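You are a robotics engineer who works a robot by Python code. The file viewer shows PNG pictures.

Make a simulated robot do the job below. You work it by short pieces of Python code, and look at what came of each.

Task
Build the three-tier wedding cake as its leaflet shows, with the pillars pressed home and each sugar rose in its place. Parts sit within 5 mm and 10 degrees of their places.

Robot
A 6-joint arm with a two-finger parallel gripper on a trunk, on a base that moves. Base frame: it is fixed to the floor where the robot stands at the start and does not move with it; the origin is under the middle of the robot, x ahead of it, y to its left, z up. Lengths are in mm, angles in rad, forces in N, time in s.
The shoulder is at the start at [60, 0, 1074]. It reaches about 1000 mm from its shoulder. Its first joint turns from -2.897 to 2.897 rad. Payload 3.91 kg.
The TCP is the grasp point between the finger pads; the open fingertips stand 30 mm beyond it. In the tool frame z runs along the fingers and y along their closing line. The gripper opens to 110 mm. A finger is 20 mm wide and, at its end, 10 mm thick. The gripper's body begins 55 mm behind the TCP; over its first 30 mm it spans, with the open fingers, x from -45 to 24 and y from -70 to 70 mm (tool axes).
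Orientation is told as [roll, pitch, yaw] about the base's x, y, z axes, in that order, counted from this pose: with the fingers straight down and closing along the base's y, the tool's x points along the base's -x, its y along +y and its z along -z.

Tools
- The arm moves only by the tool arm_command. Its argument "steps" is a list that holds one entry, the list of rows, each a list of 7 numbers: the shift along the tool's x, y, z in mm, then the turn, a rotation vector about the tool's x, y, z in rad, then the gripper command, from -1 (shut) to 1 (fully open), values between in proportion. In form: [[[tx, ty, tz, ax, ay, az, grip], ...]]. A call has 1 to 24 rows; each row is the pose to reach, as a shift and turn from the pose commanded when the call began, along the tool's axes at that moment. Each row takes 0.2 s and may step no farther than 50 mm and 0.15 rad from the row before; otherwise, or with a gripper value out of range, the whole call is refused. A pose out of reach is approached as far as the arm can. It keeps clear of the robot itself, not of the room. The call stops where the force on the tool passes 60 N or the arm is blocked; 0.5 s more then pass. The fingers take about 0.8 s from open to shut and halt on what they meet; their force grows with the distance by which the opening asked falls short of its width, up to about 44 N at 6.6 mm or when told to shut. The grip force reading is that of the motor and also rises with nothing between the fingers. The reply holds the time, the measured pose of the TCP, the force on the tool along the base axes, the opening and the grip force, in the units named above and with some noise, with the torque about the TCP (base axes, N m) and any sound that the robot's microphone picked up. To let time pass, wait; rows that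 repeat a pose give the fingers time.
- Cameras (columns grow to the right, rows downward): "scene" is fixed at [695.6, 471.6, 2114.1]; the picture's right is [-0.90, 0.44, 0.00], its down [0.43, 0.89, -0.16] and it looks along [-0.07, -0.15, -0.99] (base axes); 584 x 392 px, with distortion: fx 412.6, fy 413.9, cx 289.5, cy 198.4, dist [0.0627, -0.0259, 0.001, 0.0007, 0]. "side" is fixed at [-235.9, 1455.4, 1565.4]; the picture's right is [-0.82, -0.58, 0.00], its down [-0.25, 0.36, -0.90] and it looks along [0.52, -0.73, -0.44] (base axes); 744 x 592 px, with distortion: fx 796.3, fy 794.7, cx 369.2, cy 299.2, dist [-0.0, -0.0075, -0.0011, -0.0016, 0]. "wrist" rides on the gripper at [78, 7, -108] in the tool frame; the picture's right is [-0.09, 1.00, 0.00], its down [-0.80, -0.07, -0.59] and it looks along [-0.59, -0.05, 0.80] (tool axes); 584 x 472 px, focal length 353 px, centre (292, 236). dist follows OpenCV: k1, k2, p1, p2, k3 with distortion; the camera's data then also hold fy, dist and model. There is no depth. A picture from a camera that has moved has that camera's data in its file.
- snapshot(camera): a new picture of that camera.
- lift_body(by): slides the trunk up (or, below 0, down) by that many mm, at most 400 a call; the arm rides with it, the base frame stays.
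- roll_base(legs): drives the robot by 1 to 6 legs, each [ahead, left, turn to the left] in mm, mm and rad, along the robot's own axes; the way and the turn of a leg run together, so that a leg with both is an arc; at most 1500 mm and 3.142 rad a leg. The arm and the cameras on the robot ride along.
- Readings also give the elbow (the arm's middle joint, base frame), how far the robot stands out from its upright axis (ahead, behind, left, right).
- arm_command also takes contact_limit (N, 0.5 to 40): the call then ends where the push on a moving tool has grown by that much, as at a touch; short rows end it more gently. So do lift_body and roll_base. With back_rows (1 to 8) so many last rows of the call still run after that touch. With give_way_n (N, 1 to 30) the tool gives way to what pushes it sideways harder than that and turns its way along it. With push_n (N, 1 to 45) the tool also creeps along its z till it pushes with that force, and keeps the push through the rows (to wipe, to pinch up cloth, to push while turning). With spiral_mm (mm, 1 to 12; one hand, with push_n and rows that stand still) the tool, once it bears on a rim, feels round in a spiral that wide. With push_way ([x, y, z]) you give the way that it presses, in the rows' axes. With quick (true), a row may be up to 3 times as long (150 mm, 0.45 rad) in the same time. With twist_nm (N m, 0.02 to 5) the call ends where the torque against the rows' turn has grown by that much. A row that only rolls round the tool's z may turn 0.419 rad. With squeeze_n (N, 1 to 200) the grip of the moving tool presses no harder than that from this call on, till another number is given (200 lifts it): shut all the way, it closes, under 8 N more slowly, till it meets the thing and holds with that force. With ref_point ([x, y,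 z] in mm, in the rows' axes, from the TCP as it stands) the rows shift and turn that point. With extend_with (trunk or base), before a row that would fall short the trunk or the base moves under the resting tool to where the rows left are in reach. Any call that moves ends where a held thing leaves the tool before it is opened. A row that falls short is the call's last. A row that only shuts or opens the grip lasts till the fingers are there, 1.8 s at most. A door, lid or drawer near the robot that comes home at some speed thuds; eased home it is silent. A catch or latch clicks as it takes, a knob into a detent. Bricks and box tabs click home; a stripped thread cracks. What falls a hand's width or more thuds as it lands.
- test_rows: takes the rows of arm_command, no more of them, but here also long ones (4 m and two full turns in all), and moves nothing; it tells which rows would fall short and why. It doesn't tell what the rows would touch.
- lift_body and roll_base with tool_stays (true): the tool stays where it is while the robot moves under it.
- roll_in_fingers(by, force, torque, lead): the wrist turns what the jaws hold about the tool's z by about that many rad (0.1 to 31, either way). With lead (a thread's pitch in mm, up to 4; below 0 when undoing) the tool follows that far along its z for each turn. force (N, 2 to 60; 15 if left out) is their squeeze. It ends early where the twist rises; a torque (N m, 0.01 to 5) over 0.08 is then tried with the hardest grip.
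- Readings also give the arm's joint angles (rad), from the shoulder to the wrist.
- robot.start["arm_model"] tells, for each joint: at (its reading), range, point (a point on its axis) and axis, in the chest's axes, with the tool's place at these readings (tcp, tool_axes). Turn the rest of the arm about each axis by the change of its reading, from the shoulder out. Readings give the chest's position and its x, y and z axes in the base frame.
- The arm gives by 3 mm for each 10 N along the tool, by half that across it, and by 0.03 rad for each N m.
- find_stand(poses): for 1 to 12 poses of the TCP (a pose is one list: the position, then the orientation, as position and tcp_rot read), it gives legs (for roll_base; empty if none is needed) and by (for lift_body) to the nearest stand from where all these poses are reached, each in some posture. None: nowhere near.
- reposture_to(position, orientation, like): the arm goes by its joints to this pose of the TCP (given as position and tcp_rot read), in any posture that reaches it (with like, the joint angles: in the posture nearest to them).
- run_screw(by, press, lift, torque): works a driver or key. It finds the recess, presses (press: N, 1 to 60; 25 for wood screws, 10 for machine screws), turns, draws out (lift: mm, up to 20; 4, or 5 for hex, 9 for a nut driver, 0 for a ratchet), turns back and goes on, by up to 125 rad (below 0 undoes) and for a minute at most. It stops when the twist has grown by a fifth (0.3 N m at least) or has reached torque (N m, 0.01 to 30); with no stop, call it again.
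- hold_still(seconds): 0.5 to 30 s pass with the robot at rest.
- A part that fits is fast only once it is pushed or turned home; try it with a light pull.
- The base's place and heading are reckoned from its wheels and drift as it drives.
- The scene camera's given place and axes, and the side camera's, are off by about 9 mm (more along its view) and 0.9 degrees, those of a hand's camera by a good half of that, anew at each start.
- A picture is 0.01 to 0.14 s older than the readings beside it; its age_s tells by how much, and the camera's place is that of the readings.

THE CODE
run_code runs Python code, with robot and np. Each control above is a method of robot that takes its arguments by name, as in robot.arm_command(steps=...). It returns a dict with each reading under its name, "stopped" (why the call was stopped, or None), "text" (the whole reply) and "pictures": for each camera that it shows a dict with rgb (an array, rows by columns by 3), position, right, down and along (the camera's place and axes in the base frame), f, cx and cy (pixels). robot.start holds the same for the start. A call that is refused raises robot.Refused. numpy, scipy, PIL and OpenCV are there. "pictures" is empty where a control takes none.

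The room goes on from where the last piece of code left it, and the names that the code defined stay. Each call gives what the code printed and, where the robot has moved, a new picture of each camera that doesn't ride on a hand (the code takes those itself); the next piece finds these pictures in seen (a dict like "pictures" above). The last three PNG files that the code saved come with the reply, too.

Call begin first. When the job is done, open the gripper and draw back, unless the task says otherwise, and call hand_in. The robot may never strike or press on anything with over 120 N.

Request:
begin()

```text
The code runs in /workdir/runs/start0.
clock: 0.0
position: [445.2, -232.8, 1162.6]
tcp_rot: [0.0, -0.001, 0.0]
force: [-0.7, 0.2, 0.0]
wrist_torque: [0.02, 0.06, -0.03]
gripper_width: 110.1
grip_force: 0.1
joint angles: [0.396, 0.354, 0.0, 1.433, 0.0, 1.354, -0.396]
elbow: [157.3, -39.8, 1491.6]
trunk travel left (down, up): [-489.0, 51.0]
robot x, y, heading: [-1.4, -1.1, -0.001]
stands out: [517.0, 280.0, 280.0, 302.0]
chest position: [1.0, 0.2, 1075.8]
chest axes: [[1.0, 0.0, -0.0007], [0.0, 1.0, 0.0006], [0.0007, -0.0006, 1.0]]
at 0 s; pictures: scene, side
```

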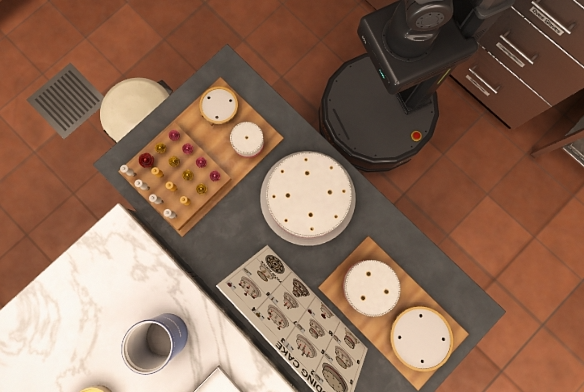

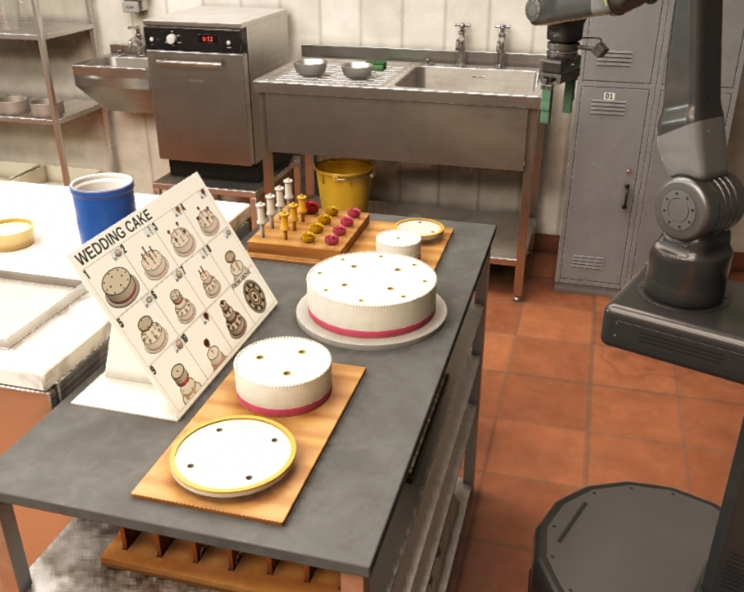

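```python
import json
def show(d, depth=0):
    for k,v in d.items():
        if k=='pictures':
            for c,p in v.items():
                print(c,{a:(b if a!='rgb' else b.shape) for a,b in p.items()})
        else: print(k,':',v)
show(robot.start)
r=robot.snapshot(camera='wrist')
show(r)
from PIL import Image
Image.fromarray(r['pictures']['wrist']['rgb']).save('w.png')
print([m for m in dir(robot) if not m.startswith('_')])
```

```text
stopped : None
text : clock: 0.0
position: [445.2, -232.8, 1162.6]
tcp_rot: [0.0, -0.001, 0.0]
force: [-0.7, 0.2, 0.0]
wrist_torque: [0.02, 0.06, -0.03]
gripper_width: 110.1
grip_force: 0.1
joint angles: [0.396, 0.354, 0.0, 1.433, 0.0, 1.354, -0.396]
elbow: [157.3, -39.8, 1491.6]
trunk travel left (down, up): [-489.0, 51.0]
robot x, y, heading: [-1.4, -1.1, -0.001]
stands out: [517.0, 280.0, 280.0, 302.0]
chest position: [1.0, 0.2, 1075.8]
chest axes: [[1.0, 0.0, -0.0007], [0.0, 1.0, 0.0006], [0.0007, -0.0006, 1.0]]
clock : 0.0
position : [445.2, -232.8, 1162.6]
tcp_rot : [0.0, -0.001, 0.0]
force : [-0.7, 0.2, 0.0]
wrist_torque : [0.02, 0.06, -0.03]
gripper_width : 110.1
grip_force : 0.1
joint angles : [0.396, 0.354, 0.0, 1.433, 0.0, 1.354, -0.396]
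elbow : [157.3, -39.8, 1491.6]
trunk travel left (down, up) : [-489.0, 51.0]
robot x, y, heading : [-1.4, -1.1, -0.001]
stands out : [517.0, 280.0, 280.0, 302.0]
chest position : [1.0, 0.2, 1075.8]
chest axes : [[1.0, 0.0, -0.0007], [0.0, 1.0, 0.0006], [0.0007, -0.0006, 1.0]]
scene {'position': array([ 695.6,  471.6, 2114.1]), 'right': array([-0.8991,  0.4378,  0.    ]), 'down': array([ 0.4318,  0.8868, -0.1649]), 'along': array([-0.0722, -0.1483, -0.9863]), 'f': 412.6, 'cx': 289.5, 'cy': 198.4, 'fy': 413.9, 'dist': array([ 0.0627, -0.0259,  0.001 ,  0.0007,  0.    ]), 'model': 'radial', 'age_s': 0.016, 'rgb': (392, 584, 3)}
wrist {'position': array([ 369.2, -225.2, 1272.6]), 'right': array([8.670e-02, 9.962e-01, 4.000e-04]), 'down': array([ 0.8011, -0.0699,  0.5944]), 'along': array([ 0.5922, -0.0512, -0.8041]), 'f': 352.7, 'cx': 292.0, 'cy': 236.0, 'age_s': 0.016, 'rgb': (472, 584, 3)}
side {'position': array([-235.9, 1455.4, 1565.4]), 'right': array([-0.8179, -0.5753,  0.    ]), 'down': array([-0.2548,  0.3622, -0.8966]), 'along': array([ 0.5158, -0.7334, -0.4428]), 'f': 796.3, 'cx': 369.2, 'cy': 299.2, 'fy': 794.7, 'dist': array([-0.    , -0.0075, -0.0011, -0.0016,  0.    ]), 'model': 'radial', 'age_s': 0.026, 'rgb': (592, 744, 3)}
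arm_model : {'at': [0.39602, 0.3543, 0.0, 1.43257, 0.0, 1.35472, -0.39602], 'range': [[-2.86234, 2.86234], [-1.46608, 2.05949], [0.0, 0.0], [0.03491, 2.6529], [-2.86234, 2.86234], [-2.00713, 2.00713], [-3.00197, 3.00197]], 'point': [[59.4, 0.5, -179.8], [59.3, 0.6, 0.2], [100.5, -16.6, 121.2], [153.4, -38.6, 420.9], [247.3, -77.9, 347.4], [442.9, -230.2, 295.2], [442.9, -230.3, 225.2]], 'axis': [[0.0007, -0.0006, -1.0], [0.3858, 0.9226, -0.0003], [0.0, 0.0, 0.0], [0.3858, 0.9226, -0.0003], [0.9013, -0.3769, -0.2136], [0.3858, 0.9226, -0.0003], [0.0006, -0.0006, -1.0]], 'slides': [False, False, False, False, False, False, False], 'tcp': [443.0, -230.4, 90.2], 'tool_axes': [[-1.0, 0.0, -0.0006], [0.0, 1.0, -0.0006], [0.0006, -0.0006, -1.0]]}
stopped : None
text : taken
taken : 
wrist {'position': array([ 369.2, -225.2, 1272.6]), 'right': array([8.670e-02, 9.962e-01, 4.000e-04]), 'down': array([ 0.8011, -0.0699,  0.5944]), 'along': array([ 0.5922, -0.0512, -0.8041]), 'f': 352.7, 'cx': 292.0, 'cy': 236.0, 'age_s': 0.016, 'rgb': (472, 584, 3)}
['Refused', 'start']
at 0 s; pictures: w.png
```

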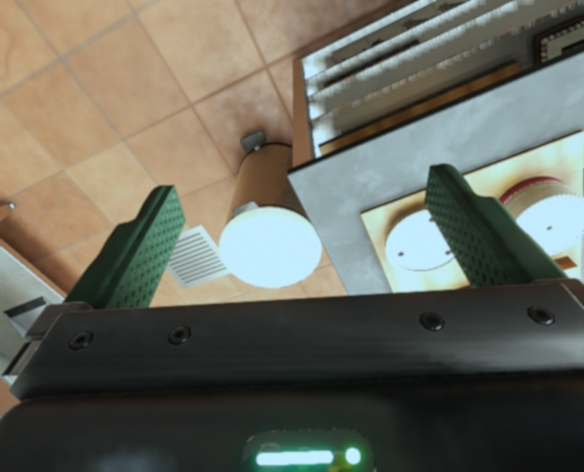

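```python
import cv2
from scipy.spatial.transform import Rotation as Rot
def camK(p):
    K=np.array([[p['f'],0,p['cx']],[0,p.get('fy',p['f']),p['cy']],[0,0,1.]])
    d=np.array(p.get('dist',np.zeros(5)),float)
    return K,d
def camR(p):
    R=np.array([p['right'],p['down'],p['along']],float)
    u,s,vt=np.linalg.svd(R); return u@vt
def ray(p,uv):
    K,d=camK(p)
    n=cv2.undistortPoints(np.array([[uv]],float),K,d)[0,0]
    v=camR(p).T@np.array([n[0],n[1],1.]); return np.array(p['position'],float),v/np.linalg.norm(v)
def onz(p,uv,z):
    o,v=ray(p,uv); return o+v*(z-o[2])/v[2]
def proj(p,X):
    K,d=camK(p); X=np.atleast_2d(np.array(X,float))
    Xc=(X-p['position'])@camR(p).T
    uv,_=cv2.projectPoints(Xc,np.zeros(3),np.zeros(3),K,d)
    return uv[:,0,:]
def tri(obs):
    A=np.zeros((3,3));b=np.zeros(3)
    for p,uv in obs:
        o,v=ray(p,uv);M=np.eye(3)-np.outer(v,v);A+=M;b+=M@o
    X=np.linalg.solve(A,b)
    return X,[np.round(proj(p,X)[0]-uv,1) for p,uv in obs]
def crop(p,box,s,name):
    im=Image.fromarray(p['rgb'] if isinstance(p,dict) else p).crop(box)
    im=im.resize((int(im.width*s),int(im.height*s)),Image.LANCZOS); im.save(name)
S0=robot.start['pictures']['scene'];D0=robot.start['pictures']['side']
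crop(S0,(90,40,380,260),4,'a.png')
crop(D0,(60,160,300,430),4,'b.png')
crop(D0,(230,160,470,360),4,'c.png')
```

```text
at 0 s; pictures: a.png, b.png, c.png
```

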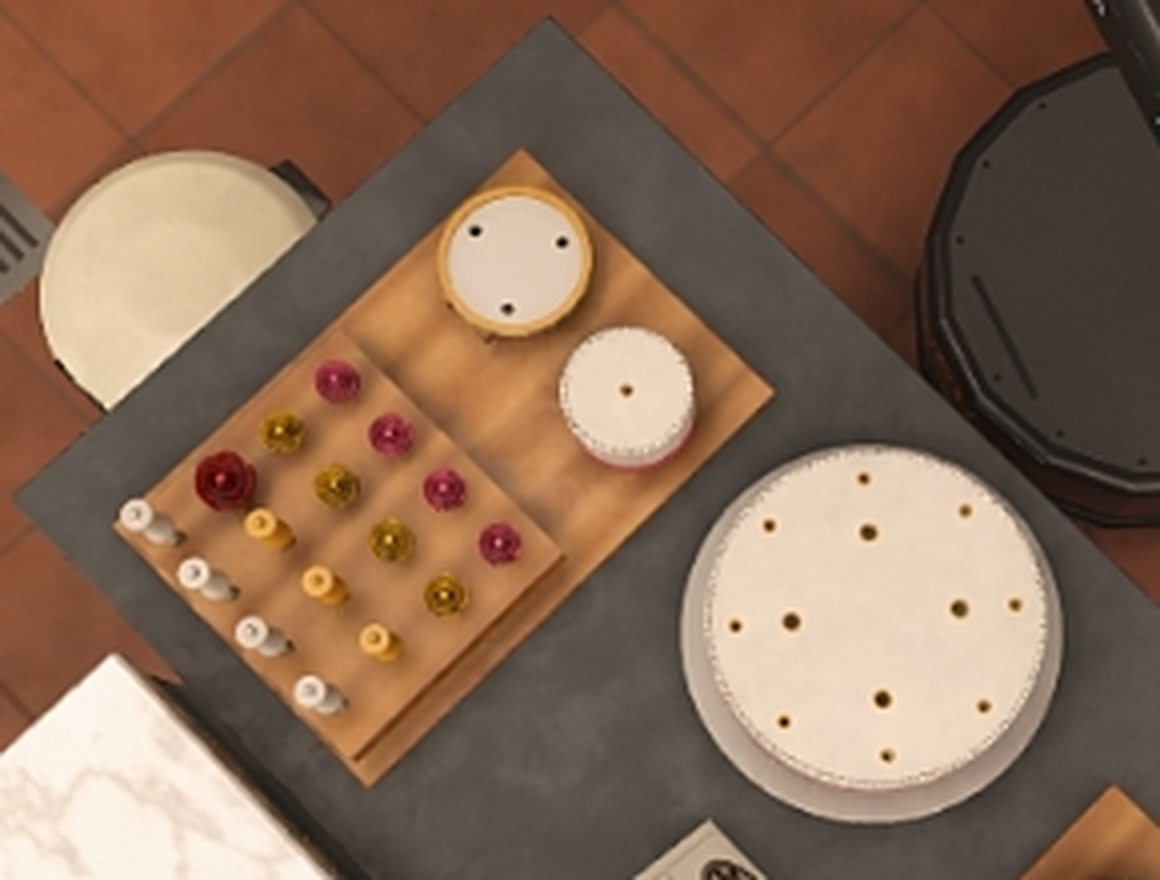

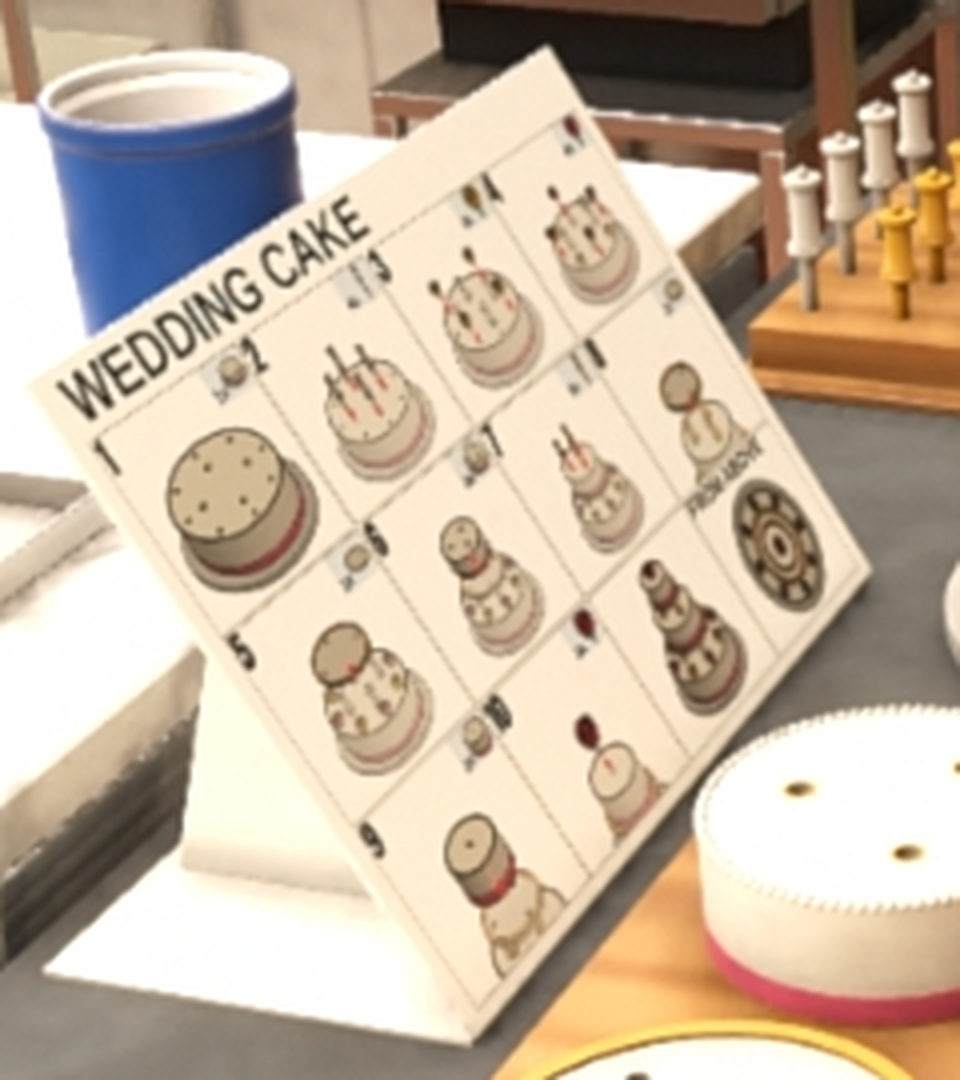

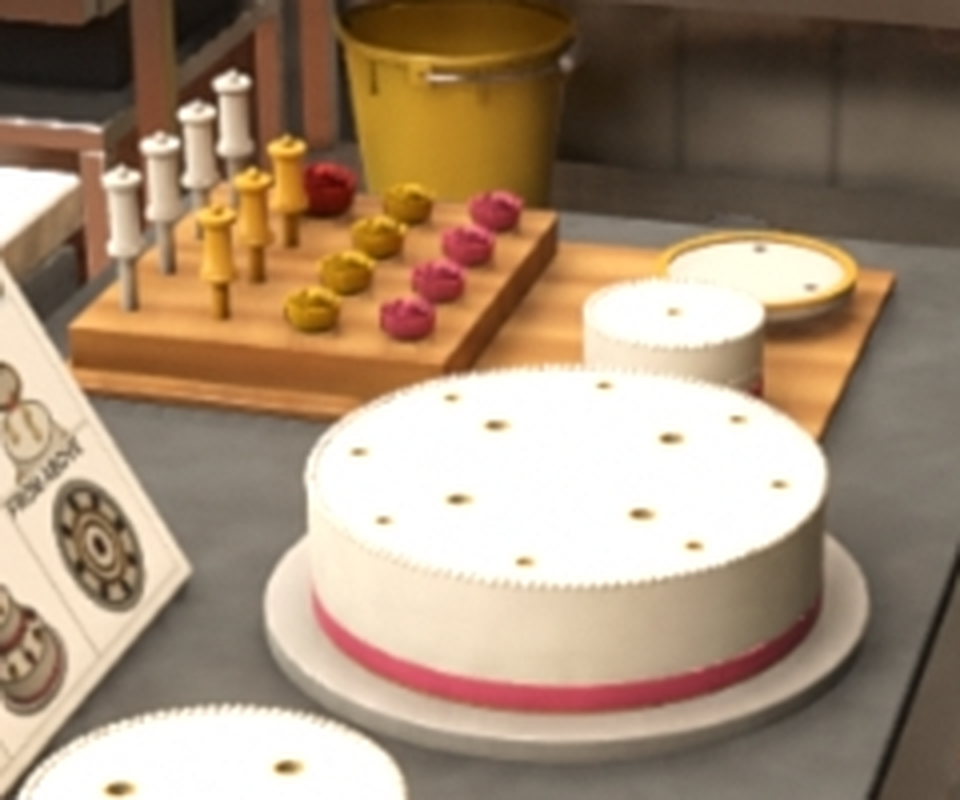

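```python
def ca(u,v): return (90+(u+.5)/4-.5,40+(v+.5)/4-.5)
def cc(u,v): return (230+(u+.5)/4-.5,160+(v+.5)/4-.5)
def cb(u,v): return (60+(u+.5)/4-.5,160+(v+.5)/4-.5)
pairs={'h1':(ca(868,532),cc(671,438)),'h2':(ca(791,621),cc(497,425)),'h3':(ca(959,608),cc(642,513)),'h4':(ca(882,699),cc(459,499)),
'top':(ca(626,390),cc(675,312)),'wp1':(ca(311,692),cc(122,172)),'wp4':(ca(136,515),cc(232,75)),'gp1':(ca(375,640),cc(217,208)),
'pink1':(ca(499,544),cc(407,312)),'pink4':(ca(337,381),cc(496,206)),'red':(ca(225,480),cc(328,183)),
'tabcorner':(ca(548,17),(496,225)),'tabcorner2':((505,311),(369,570)),
'leafTL':((316,391),(68,256)),'leafTR':((217,286),(196,171)),'leafBR':((267,245),(277,302)),'leafBL':((367,348),(178,420)),
'midh':((368.5,273.5),(302,352)),'plate1':((422,338),(233,452))}
for k,(a,b) in pairs.items():
    X,e=tri([(S0,a),(D0,b)]);print(k,X.round(1),e)
crop(S0,(200,220,480,392),4,'a.png')
crop(D0,(120,320,380,530),4,'b.png')
```

```text
h1 [535.3 250.8 927.4] [array([-1. ,  2.2]), array([ 3.5, -0.8])]
h2 [615.2 285.8 926.4] [array([-1. ,  2.3]), array([ 3.6, -0.7])]
h3 [500.2 330.2 926.9] [array([-0.9,  2. ]), array([ 3.3, -0.7])]
h4 [580.2 365.5 925.7] [array([-0.9,  2. ]), array([ 3.4, -0.6])]
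top [649.8  69.6 908.6] [array([-1.1,  2.5]), array([ 3.7, -0.9])]
wp1 [942.6 191.9 964.6] [array([-1.3,  3.1]), array([ 4.1, -0.3])]
wp4 [1003.1   23.7  967.3] [array([-1.4,  3.3]), array([ 4.2, -0.5])]
gp1 [890.3 173.  948.7] [array([-1.2,  2.8]), array([ 3.9, -0.4])]
pink1 [786.5 133.7 897.5] [array([-1.2,  2.9]), array([ 4.1, -0.7])]
pink4 [845.5 -33.9 899.1] [array([-1.3,  3.2]), array([ 4.2, -0.9])]
red [9.501e+02 9.000e-01 9.018e+02] [array([-1.2,  2.9]), array([ 3.7, -0.5])]
tabcorner [ 572.3 -260.9  853.6] [array([-1.2,  2.8]), array([ 3.6, -1.4])]
tabcorner2 [179.8 860.3 836.9] [array([-0.3,  0.8]), array([ 1.9, -0.3])]
leafTL [ 780.2  774.9 1073.2] [array([-2.1, 12.9]), array([18.7,  2. ])]
leafTR [ 873.2  439.2 1112.2] [array([-1. ,  2.9]), array([3.7, 0.1])]
leafBR [733.  386.  852.6] [array([-0.9,  2.4]), array([ 3.9, -0.4])]
leafBL [596.6 779.7 845.1] [array([-0.5,  2.1]), array([ 3.9, -0.1])]
midh [503.  587.9 908.7] [array([-0.6,  1.7]), array([ 3.1, -0.3])]
plate1 [444.2 815.3 872.1] [array([-0.4,  1.6]), array([ 3.2, -0.2])]
at 0 s; pictures: a.png, b.png
```

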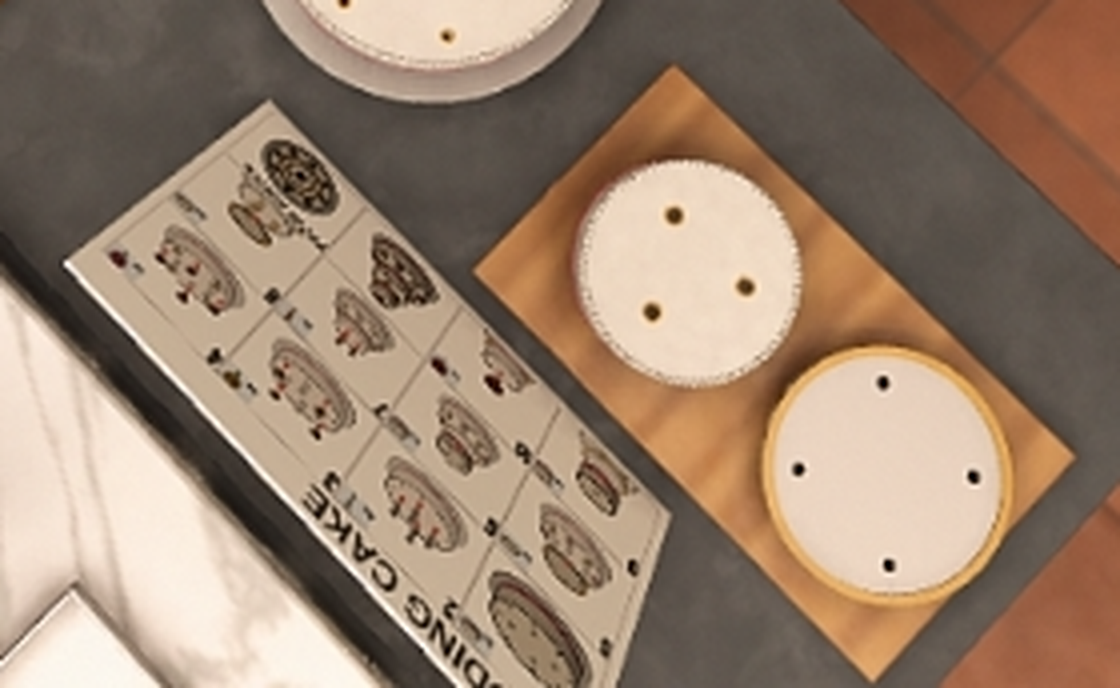

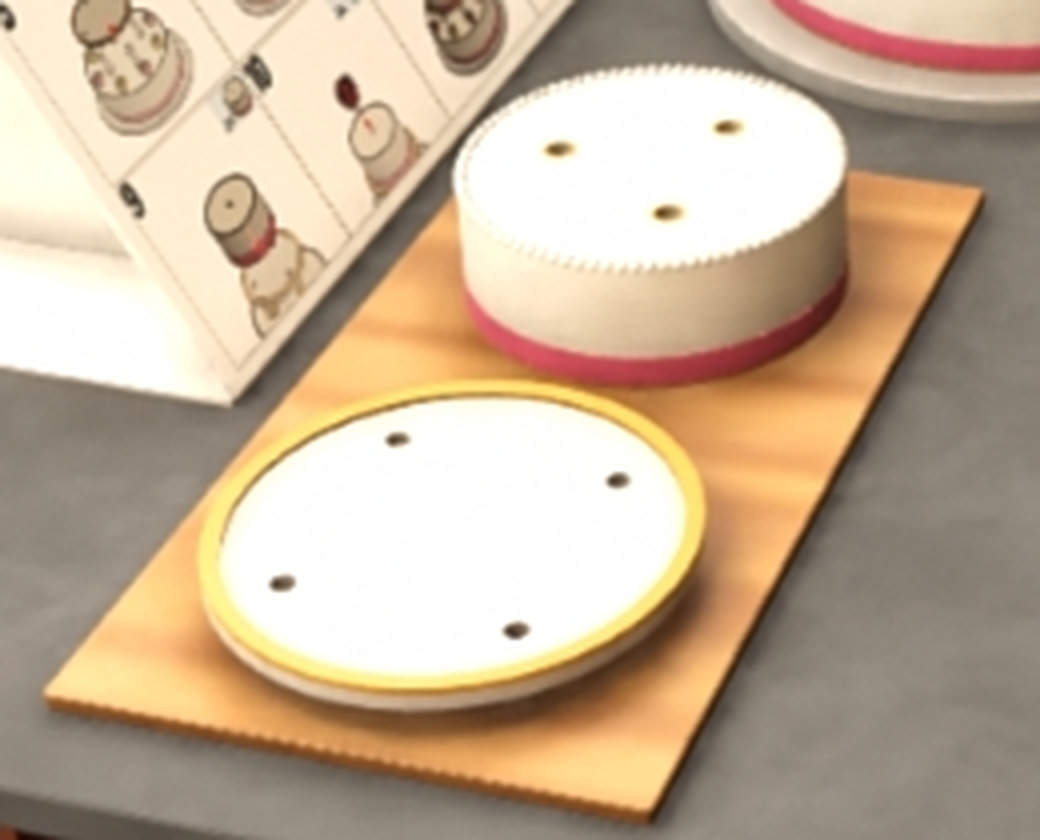

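```python
R0=np.diag([-1.,1,-1])
def RPY(r,p,y): return Rot.from_euler('xyz',[r,p,y]).as_matrix()@R0
def toRPY(R): return Rot.from_matrix(R@R0).as_euler('xyz')
class St: pass
st=St(); st.r=robot.start; st.grip=1.0
def upd(r):
    if 'position' in r: st.r=r
    return r
def pose(): return np.array(st.r['position'],float),RPY(*st.r['tcp_rot'])
def brief(r=None,tag=''):
    r=r or st.r
    print(tag,'t',r['clock'],'pos',r['position'],'rot',r['tcp_rot'],'F',r['force'],'T',r['wrist_torque'],'w',r['gripper_width'],'gf',r['grip_force'],'stop',r['stopped'])
    std=('clock','position','tcp_rot','force:','wrist_torque','gripper_width','grip_force','joint angles','elbow','trunk travel','robot x','stands out','chest')
    ex=[l for l in r['text'].split('\n') if not l.startswith(std)]
    if ex: print('    ',ex)
def mkrows(P,R,step=40,astep=0.12,grip=None,base=None):
    p0,Ra=base or pose()
    g=st.grip if grip is None else grip
    d=Ra.T@(np.array(P,float)-p0); a=Rot.from_matrix(Ra.T@R).as_rotvec()
    n=max(1,int(np.ceil(max(np.linalg.norm(d)/step,np.linalg.norm(a)/astep))))
    return [list(map(float,np.r_[d*(i+1)/n,a*(i+1)/n,g])) for i in range(n)]
def move(P,R=None,step=40,astep=0.12,grip=None,hold=0,**kw):
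    if R is None: R=pose()[1]
    if grip is not None: st.grip=grip
    while True:
        rows=mkrows(P,R,step,astep)
        last=len(rows)+hold<=24
        rows=rows+[rows[-1]]*hold if last else rows[:20]
        r=upd(robot.arm_command(steps=[rows],**kw))
        if last or r['stopped']: return r
def test(P,R):
    r=robot.test_rows(steps=[mkrows(P,R,step=200,astep=0.5)]); return r['text']
CAM=np.array([78,7,-108.])
pics={}
def snap(name=None,cam='wrist',s=1,rot=False):
    p=robot.snapshot(camera=cam)['pictures'][cam]
    p['tcp']=pose()
    if name:
        pics[name]=p
        im=Image.fromarray(p['rgb'])
        if s!=1: im=im.resize((int(im.width*s),int(im.height*s)),Image.LANCZOS)
        if rot: im=im.rotate(180)
        im.save(name+'.png')
    return p
TH=0.337
U=np.array([np.cos(TH),np.sin(TH),0]);V=np.array([-np.sin(TH),np.cos(TH),0]);Z=np.array([0,0,1.])
R=RPY(0,-0.62,TH)
P=np.array([466,509,1150.])-R@CAM
print(P)
print(test([500,200,1180],RPY(0,-0.3,TH)))
brief(move([500,200,1180],RPY(0,-0.3,TH)))
print(test(P,R))
brief(move(P,R))
snap('L0',s=2,rot=True);
```

```text
[ 587.4483494   544.13404623 1107.4218692 ]
every row is in reach
 t 3.4 pos [499.5, 202.9, 1181.8] rot [-0.004, -0.3, 0.337] F [0.1, -0.1, -0.2] T [0.0, 0.02, -0.04] w 110.1 gf 0.0 stop None
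     ["joints allow a turn about the tool's z of: [2.618, -3.316]"]
every row is in reach
 t 6.5 pos [585.6, 541.5, 1107.5] rot [0.004, -0.619, 0.334] F [-0.4, 0.5, 0.0] T [-0.03, -0.01, 0.0] w 110.1 gf 0.0 stop None
     ["joints allow a turn about the tool's z of: [2.094, -3.84]"]
at 6 s; pictures: scene, side, L0.png
```

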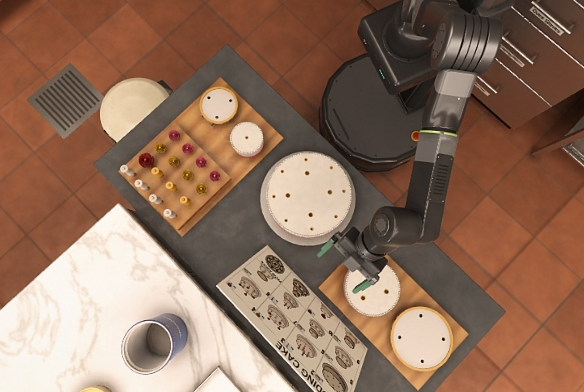

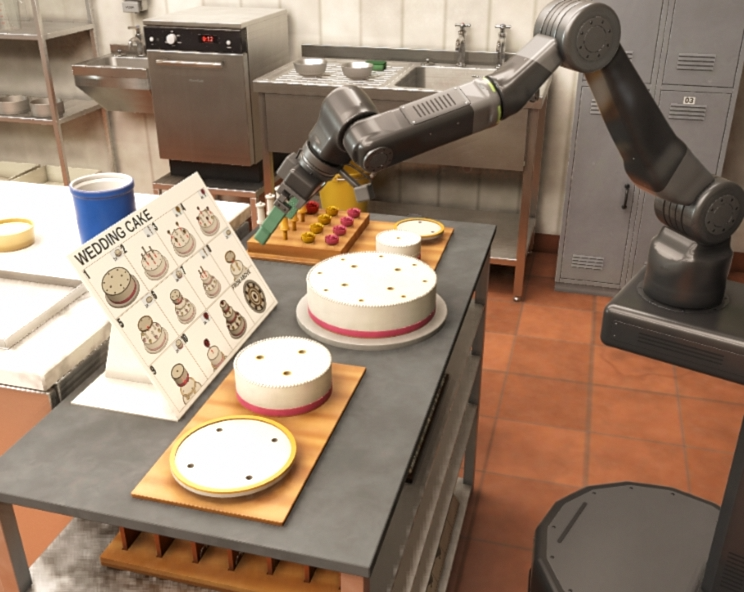

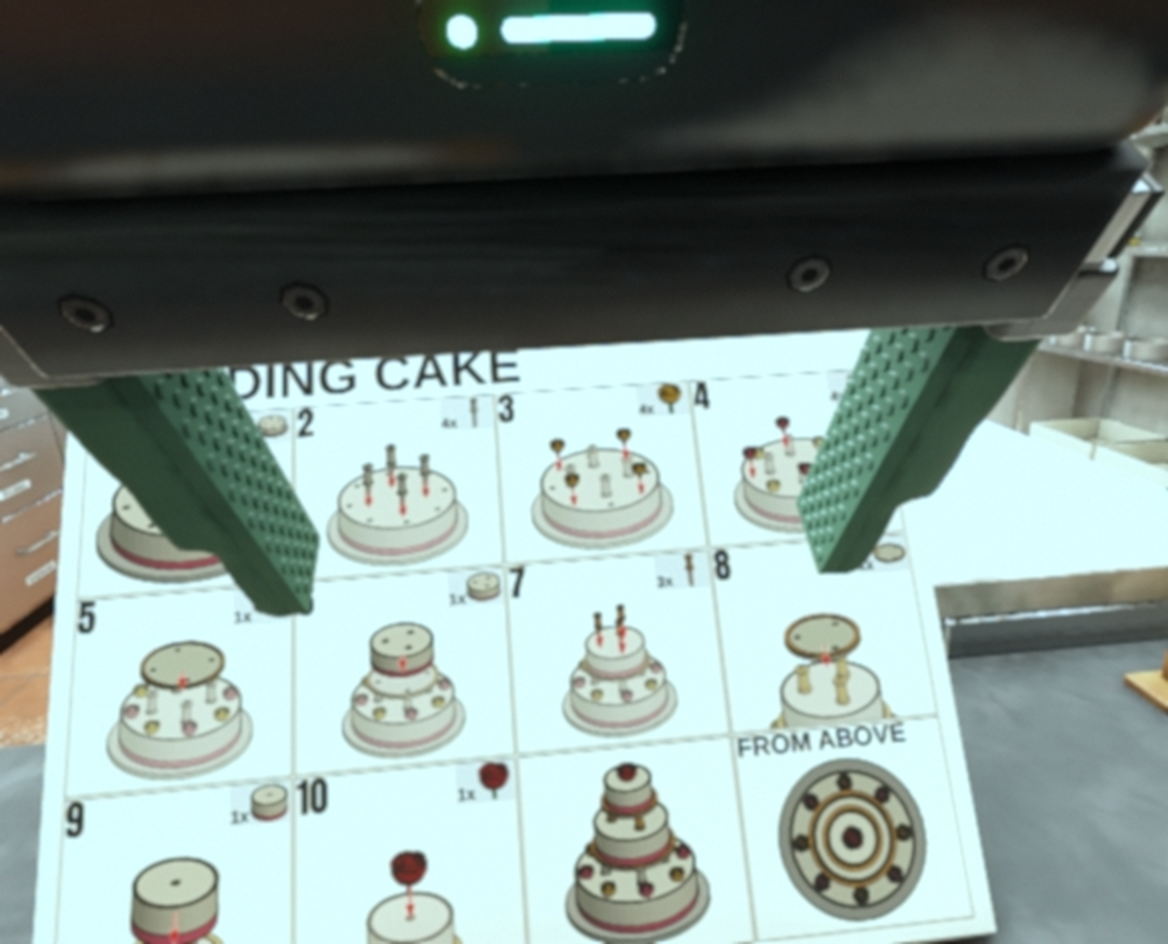

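```python
LB=np.array([733,386,852.]);LT=np.array([873,439,1112.])
up=(LT-LB)/np.linalg.norm(LT-LB); nrm=np.cross(up,V); nrm*=np.sign(nrm[2]);print(nrm)
def onplane(p,uv,P0,n):
    o,v=ray(p,uv);return o+v*((P0-o)@n)/(v@n)
def unrot(u,v,s=2): return (583-((u+.5)/s-.5),471-((v+.5)/s-.5))
T={k:onplane(pics['L0'],unrot(*uv),LB,nrm) for k,uv in {'34':(700,470),'12':(290,490),'fa':(740,830),'56':(290,680),'78':(720,650),'910':(290,860)}.items()}
for k in ['34','78','fa']:
    t=T[k];R=RPY(0,-0.66,TH)
    P=t+nrm*215-R@CAM
    tip=P+R[:,2]*30
    print(k,t.round(),P.round(),(tip-LB)@nrm,test(P,R))
    move(P,R);snap('L'+k,s=2,rot=True)
brief()
```

```text
[-0.81787654 -0.28655536  0.49880827]
34 [ 794.  541. 1041.] [ 741.  516. 1111.] 57.715932561657254 every row is in reach
78 [753. 528. 967.] [ 701.  502. 1037.] 57.71593256165737 every row is in reach
fa [717. 516. 900.] [664. 490. 970.] 57.71593256165722 every row is in reach
 t 9.7 pos [663.2, 490.4, 969.5] rot [0.007, -0.662, 0.332] F [0.0, 0.3, -0.3] T [-0.03, -0.02, 0.02] w 110.1 gf 0.1 stop None
     ["joints allow a turn about the tool's z of: [1.92, -3.84]"]
at 10 s; pictures: scene, side, L34.png, L78.png, Lfa.png
```

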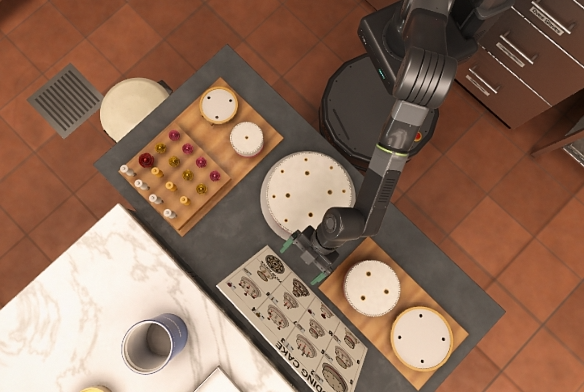

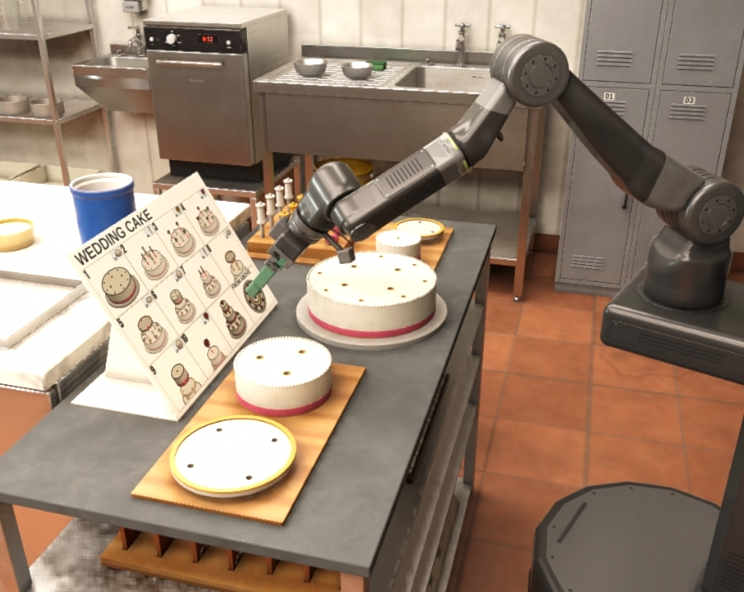

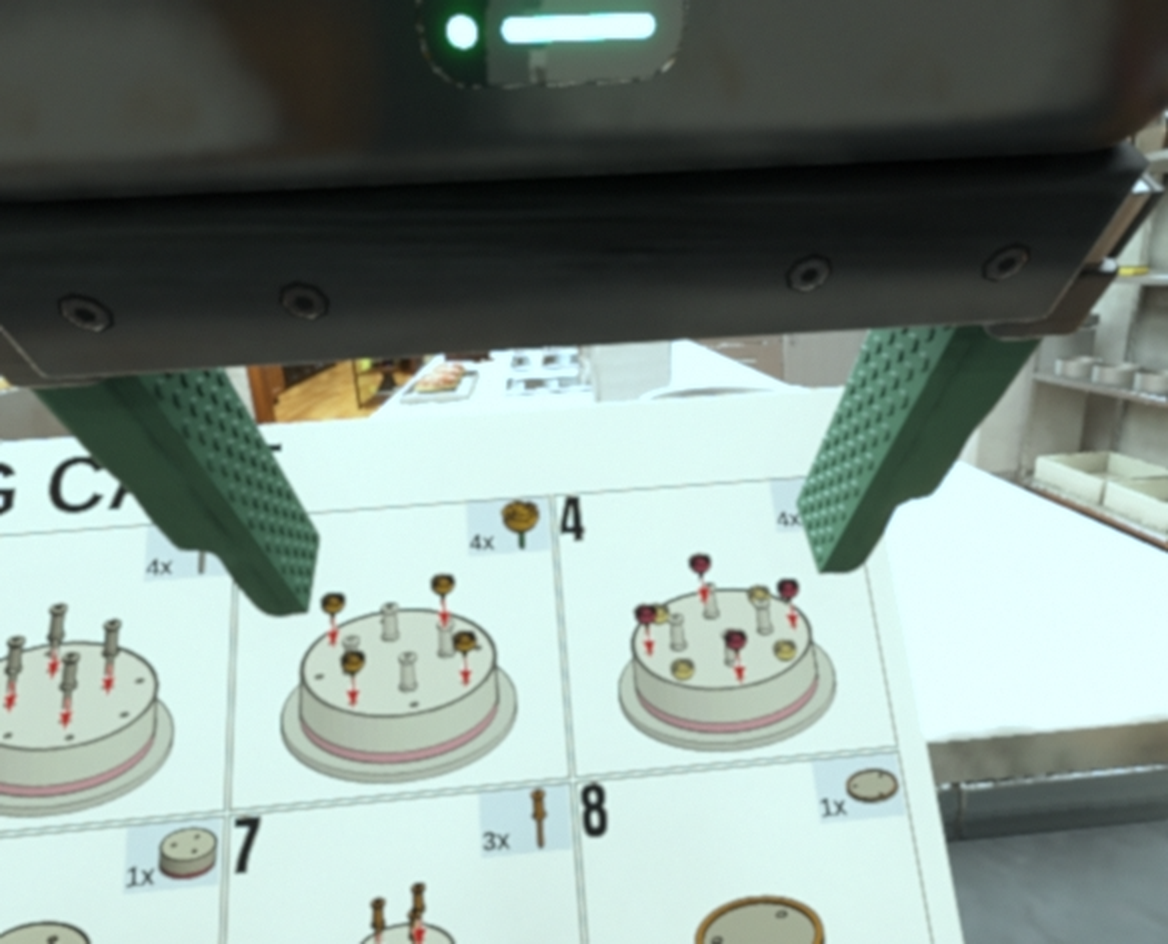

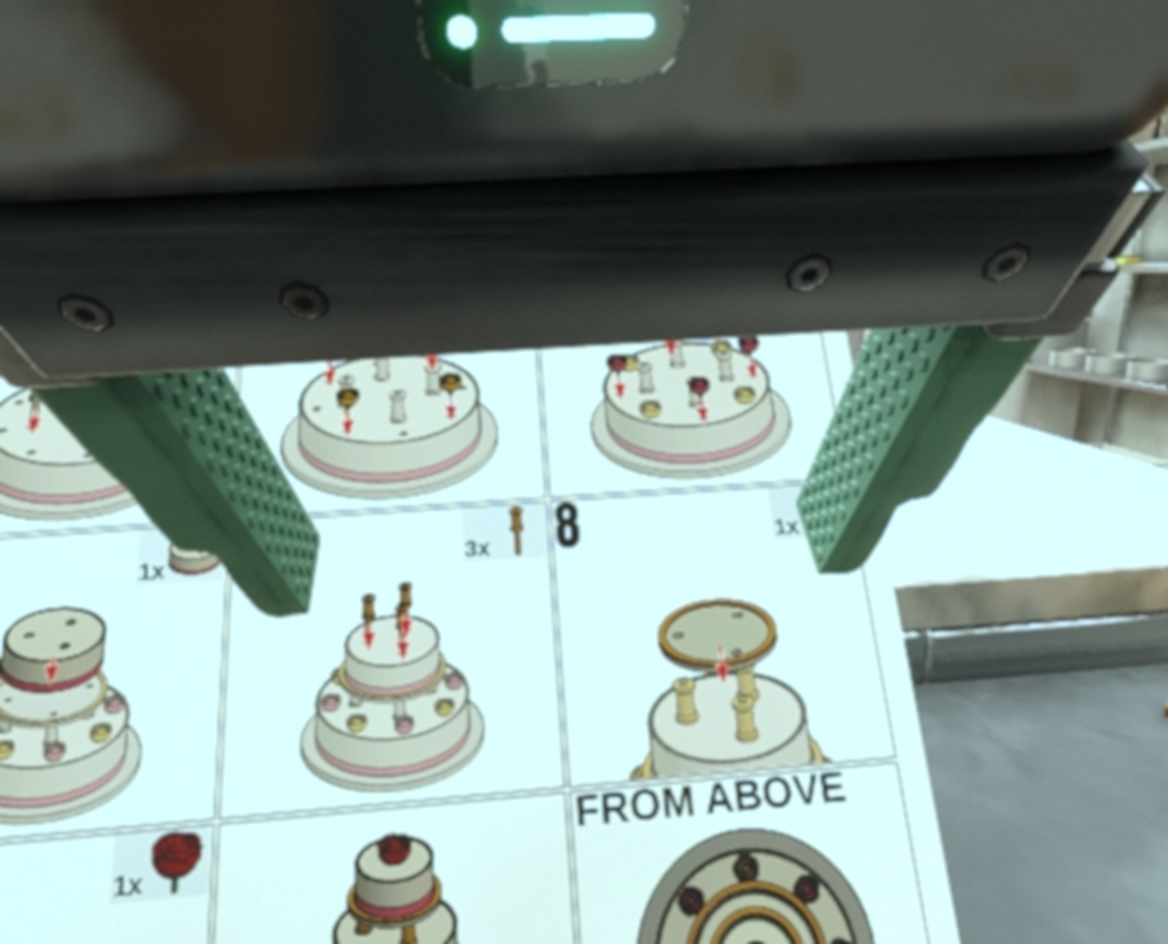

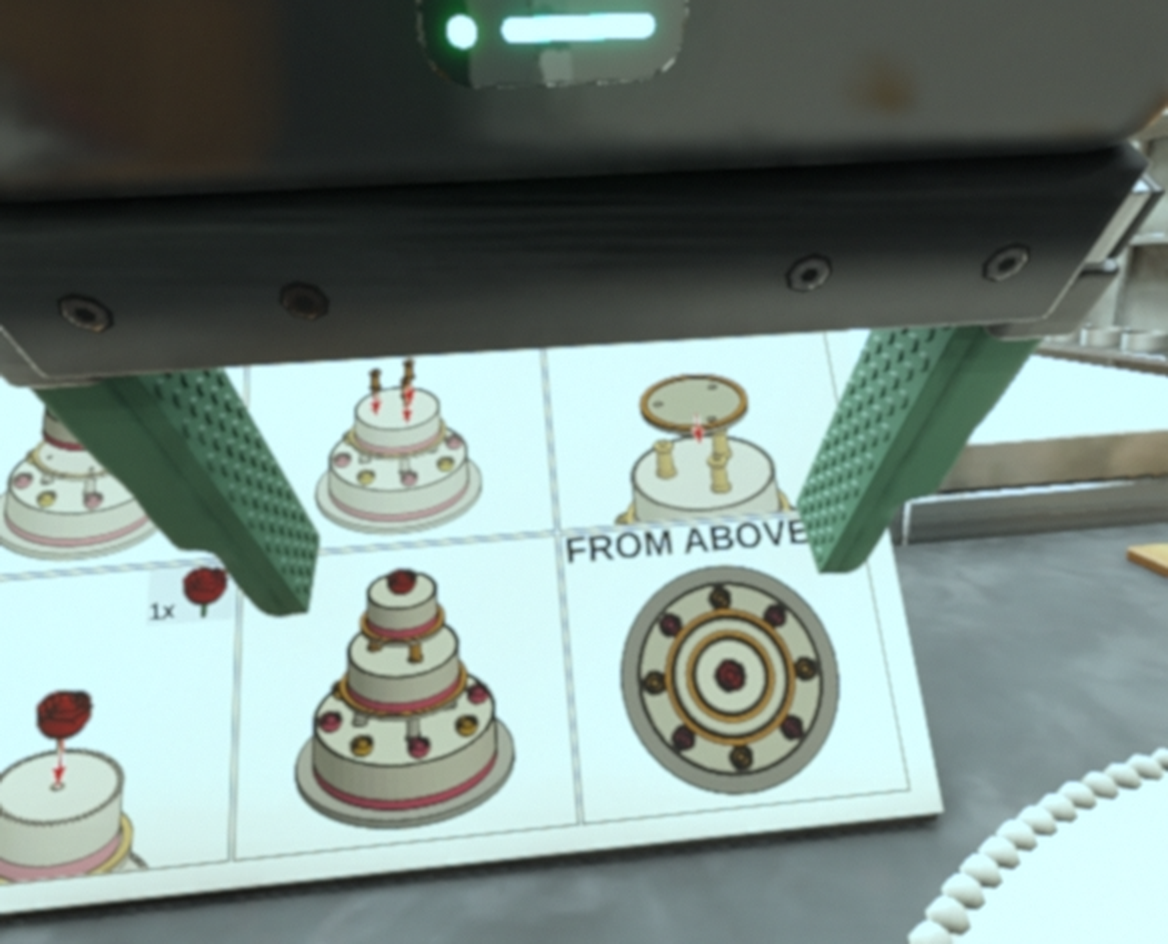

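```python
R=RPY(0,-0.66,TH)
for k in ['910','56','12']:
    t=T[k]+(up*15 if k=='910' else 0)
    P=t+nrm*205-R@CAM
    print(k,t.round(),P.round(),test(P,R))
    move(P,R);snap('L'+k,s=2,rot=True)
brief()
```

```text
910 [662. 703. 919.] [618. 680. 983.] every row is in reach
56 [690. 713. 970.] [ 646.  690. 1035.] would fall short: row 1 (row 1: joint 3 at its end (1 is at the shoulder); short by 27.0 mm and 0.0 rad; no clear posture reaches the last pose from here; it does with the base 71.0 mm ahead and 71.0 to the left; it does with the tool turned by [0.401, -0.244, 0.227] rad about the base axes; with extend_with the robot looks for a place from which the rows are in reach)
12 [ 731.  728. 1045.] [ 687.  704. 1110.] would fall short: row 1 (row 1: joint 3 at its end (1 is at the shoulder); short by 112.0 mm and 0.0 rad; no clear posture reaches the last pose from here; it does with the base 141.0 mm ahead and 141.0 to the left; with extend_with the robot looks for a place from which the rows are in reach)
 t 13.3 pos [634.5, 683.3, 1015.9] rot [0.004, -0.663, 0.334] F [0.1, -0.3, -0.4] T [0.02, -0.01, 0.01] w 110.1 gf 0.0 stop None
     ['out of reach, approached as far as the arm can: row 1 (row 1: joint 3 at its end (1 is at the shoulder); short by 36.0 mm and 0.0 rad)', "joints allow a turn about the tool's z of: [2.094, -3.665]"]
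at 13 s; pictures: scene, side, L910.png, L56.png, L12.png
```

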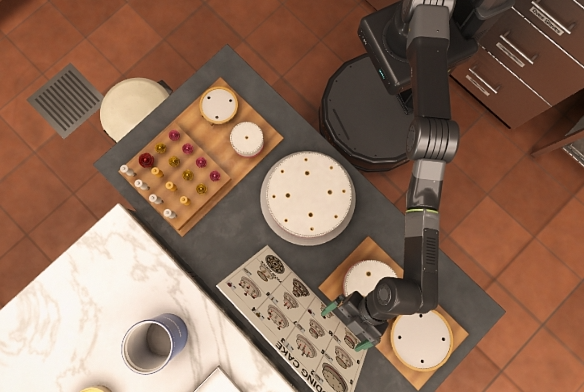

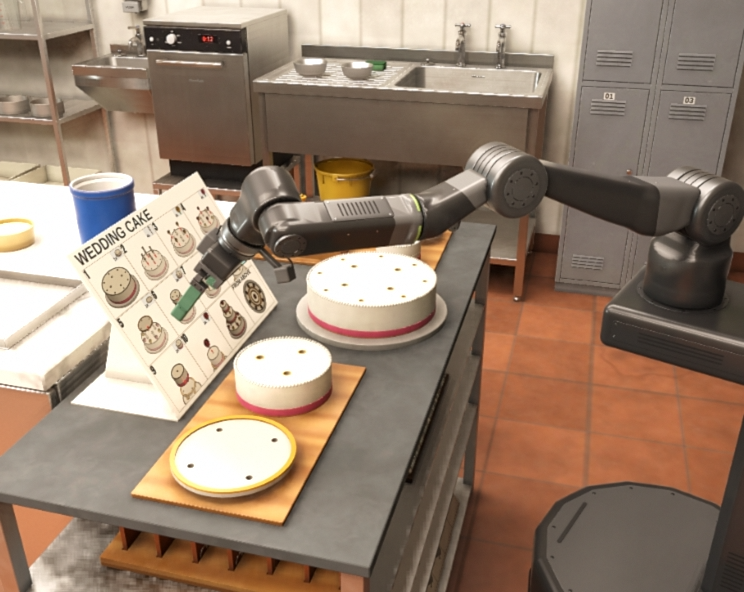

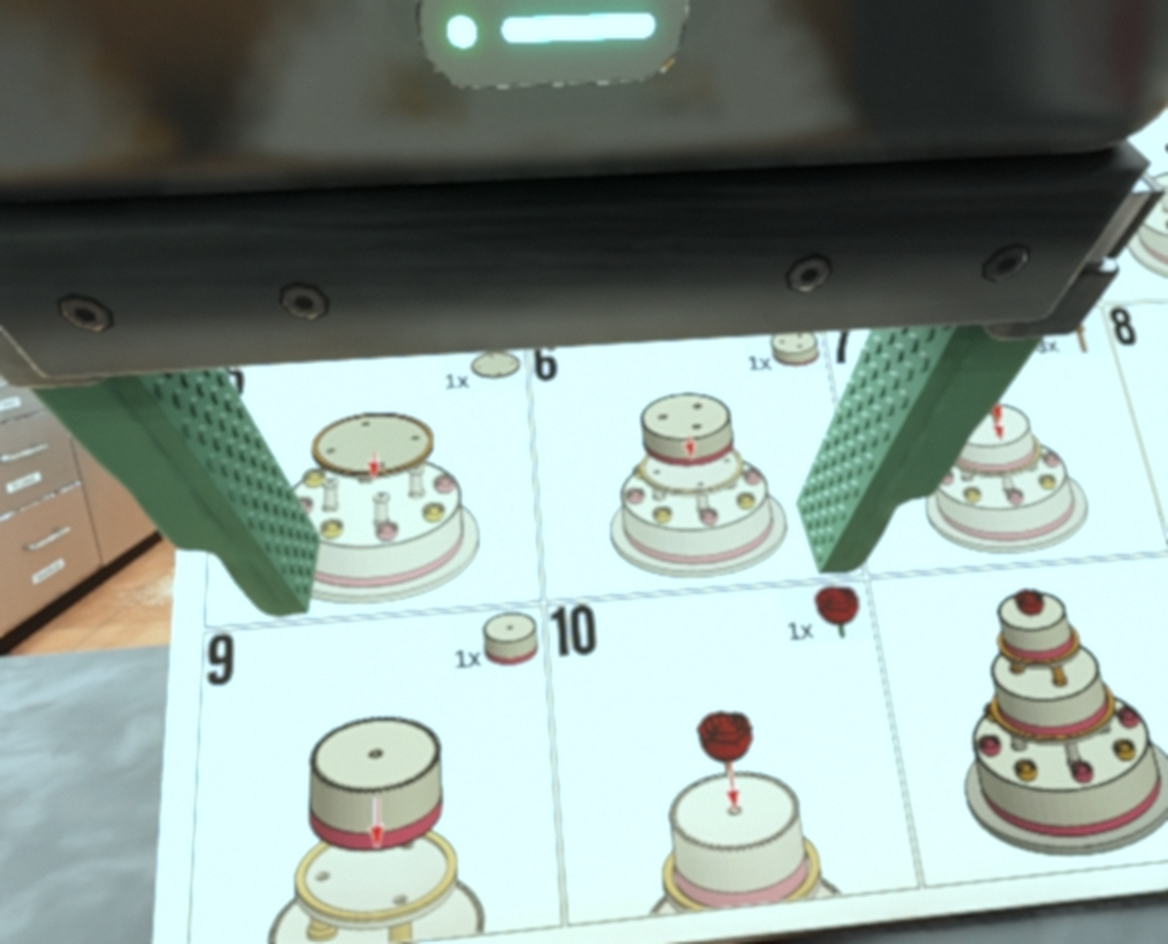

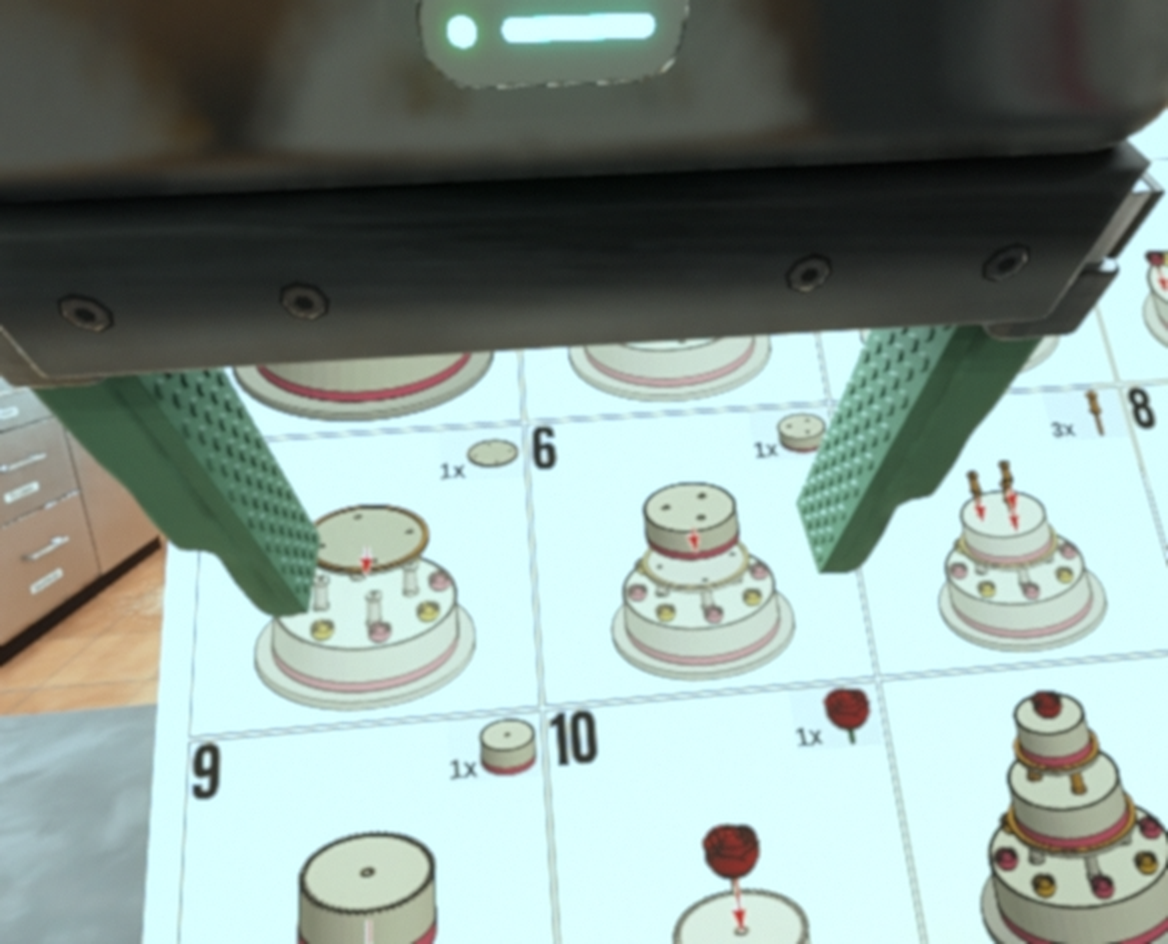

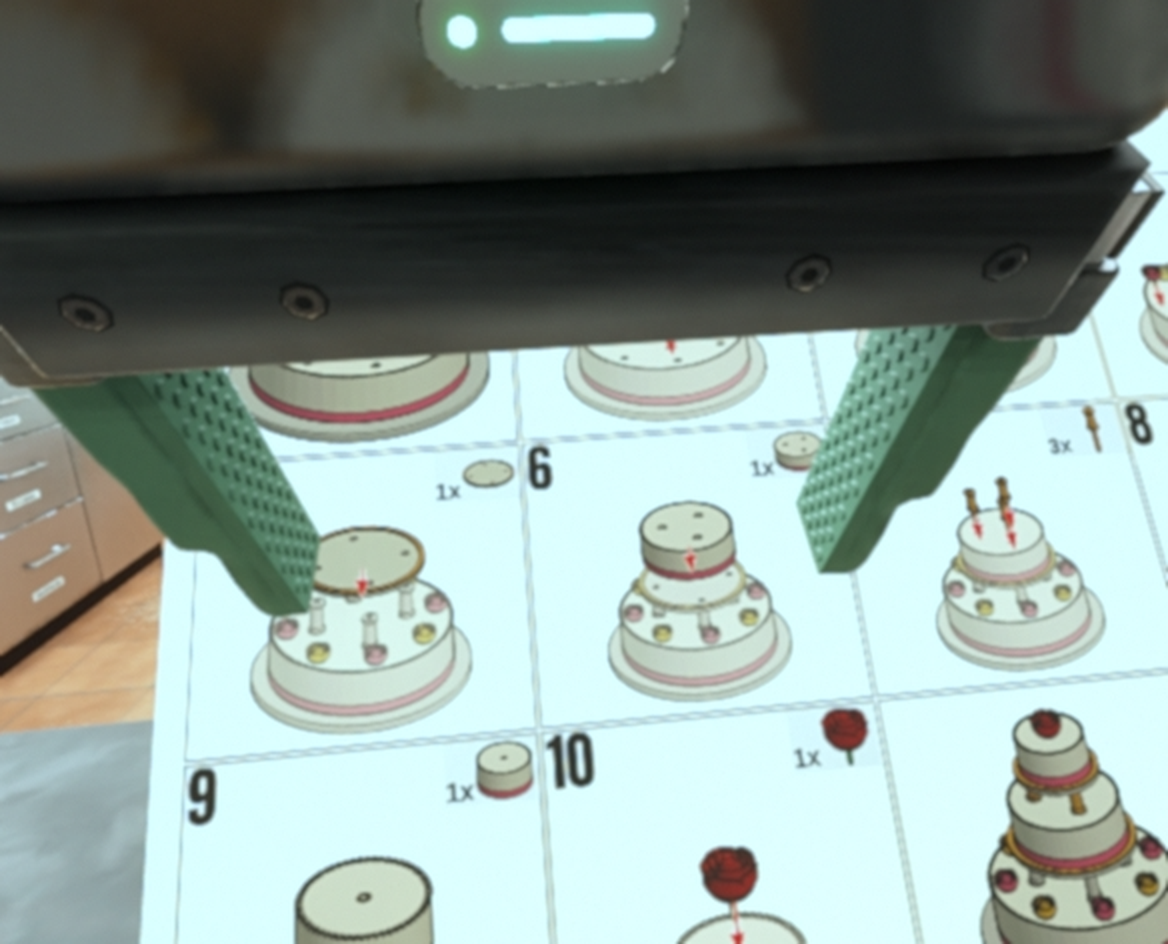

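```python
def rectify(p,C,ex,ey,w,h,res):
    us=(np.arange(int(w/res))-w/res/2)*res; vs=(np.arange(int(h/res))-h/res/2)*res
    X=C+us[None,:,None]*ex+vs[:,None,None]*ey
    uv=proj(p,X.reshape(-1,3)).reshape(len(vs),len(us),2).astype(np.float32)
    return cv2.remap(p['rgb'],uv[...,0],uv[...,1],cv2.INTER_CUBIC)
c6=onplane(pics['L56'],unrot(700,570),LB,nrm)
c8=onplane(pics['L78'],unrot(725,680),LB,nrm)
a=rectify(pics['L56'],c6,-V,-up,80,80,0.125);b=rectify(pics['L78'],c8,-V,-up,80,80,0.125)
Image.fromarray(np.hstack([a,b])).save('a.png')
R=RPY(0,-0.4,TH)
move([520,600,1060],R)
R=RPY(0,-0.5,0.8)
P=np.array([330,420,1060.])-R@CAM
print(P,test(P,R))
brief(move(P,R));snap('M0',s=2,rot=True);
```

```text
[ 418.78612088  501.37034399 1002.61627533] every row is in reach
 t 15.9 pos [420.3, 501.3, 1003.2] rot [-0.003, -0.499, 0.802] F [-0.3, -0.2, 0.1] T [0.01, 0.02, -0.02] w 110.1 gf 0.1 stop None
     ["joints allow a turn about the tool's z of: [2.443, -3.491]"]
at 16 s; pictures: scene, side, a.png, M0.png
```

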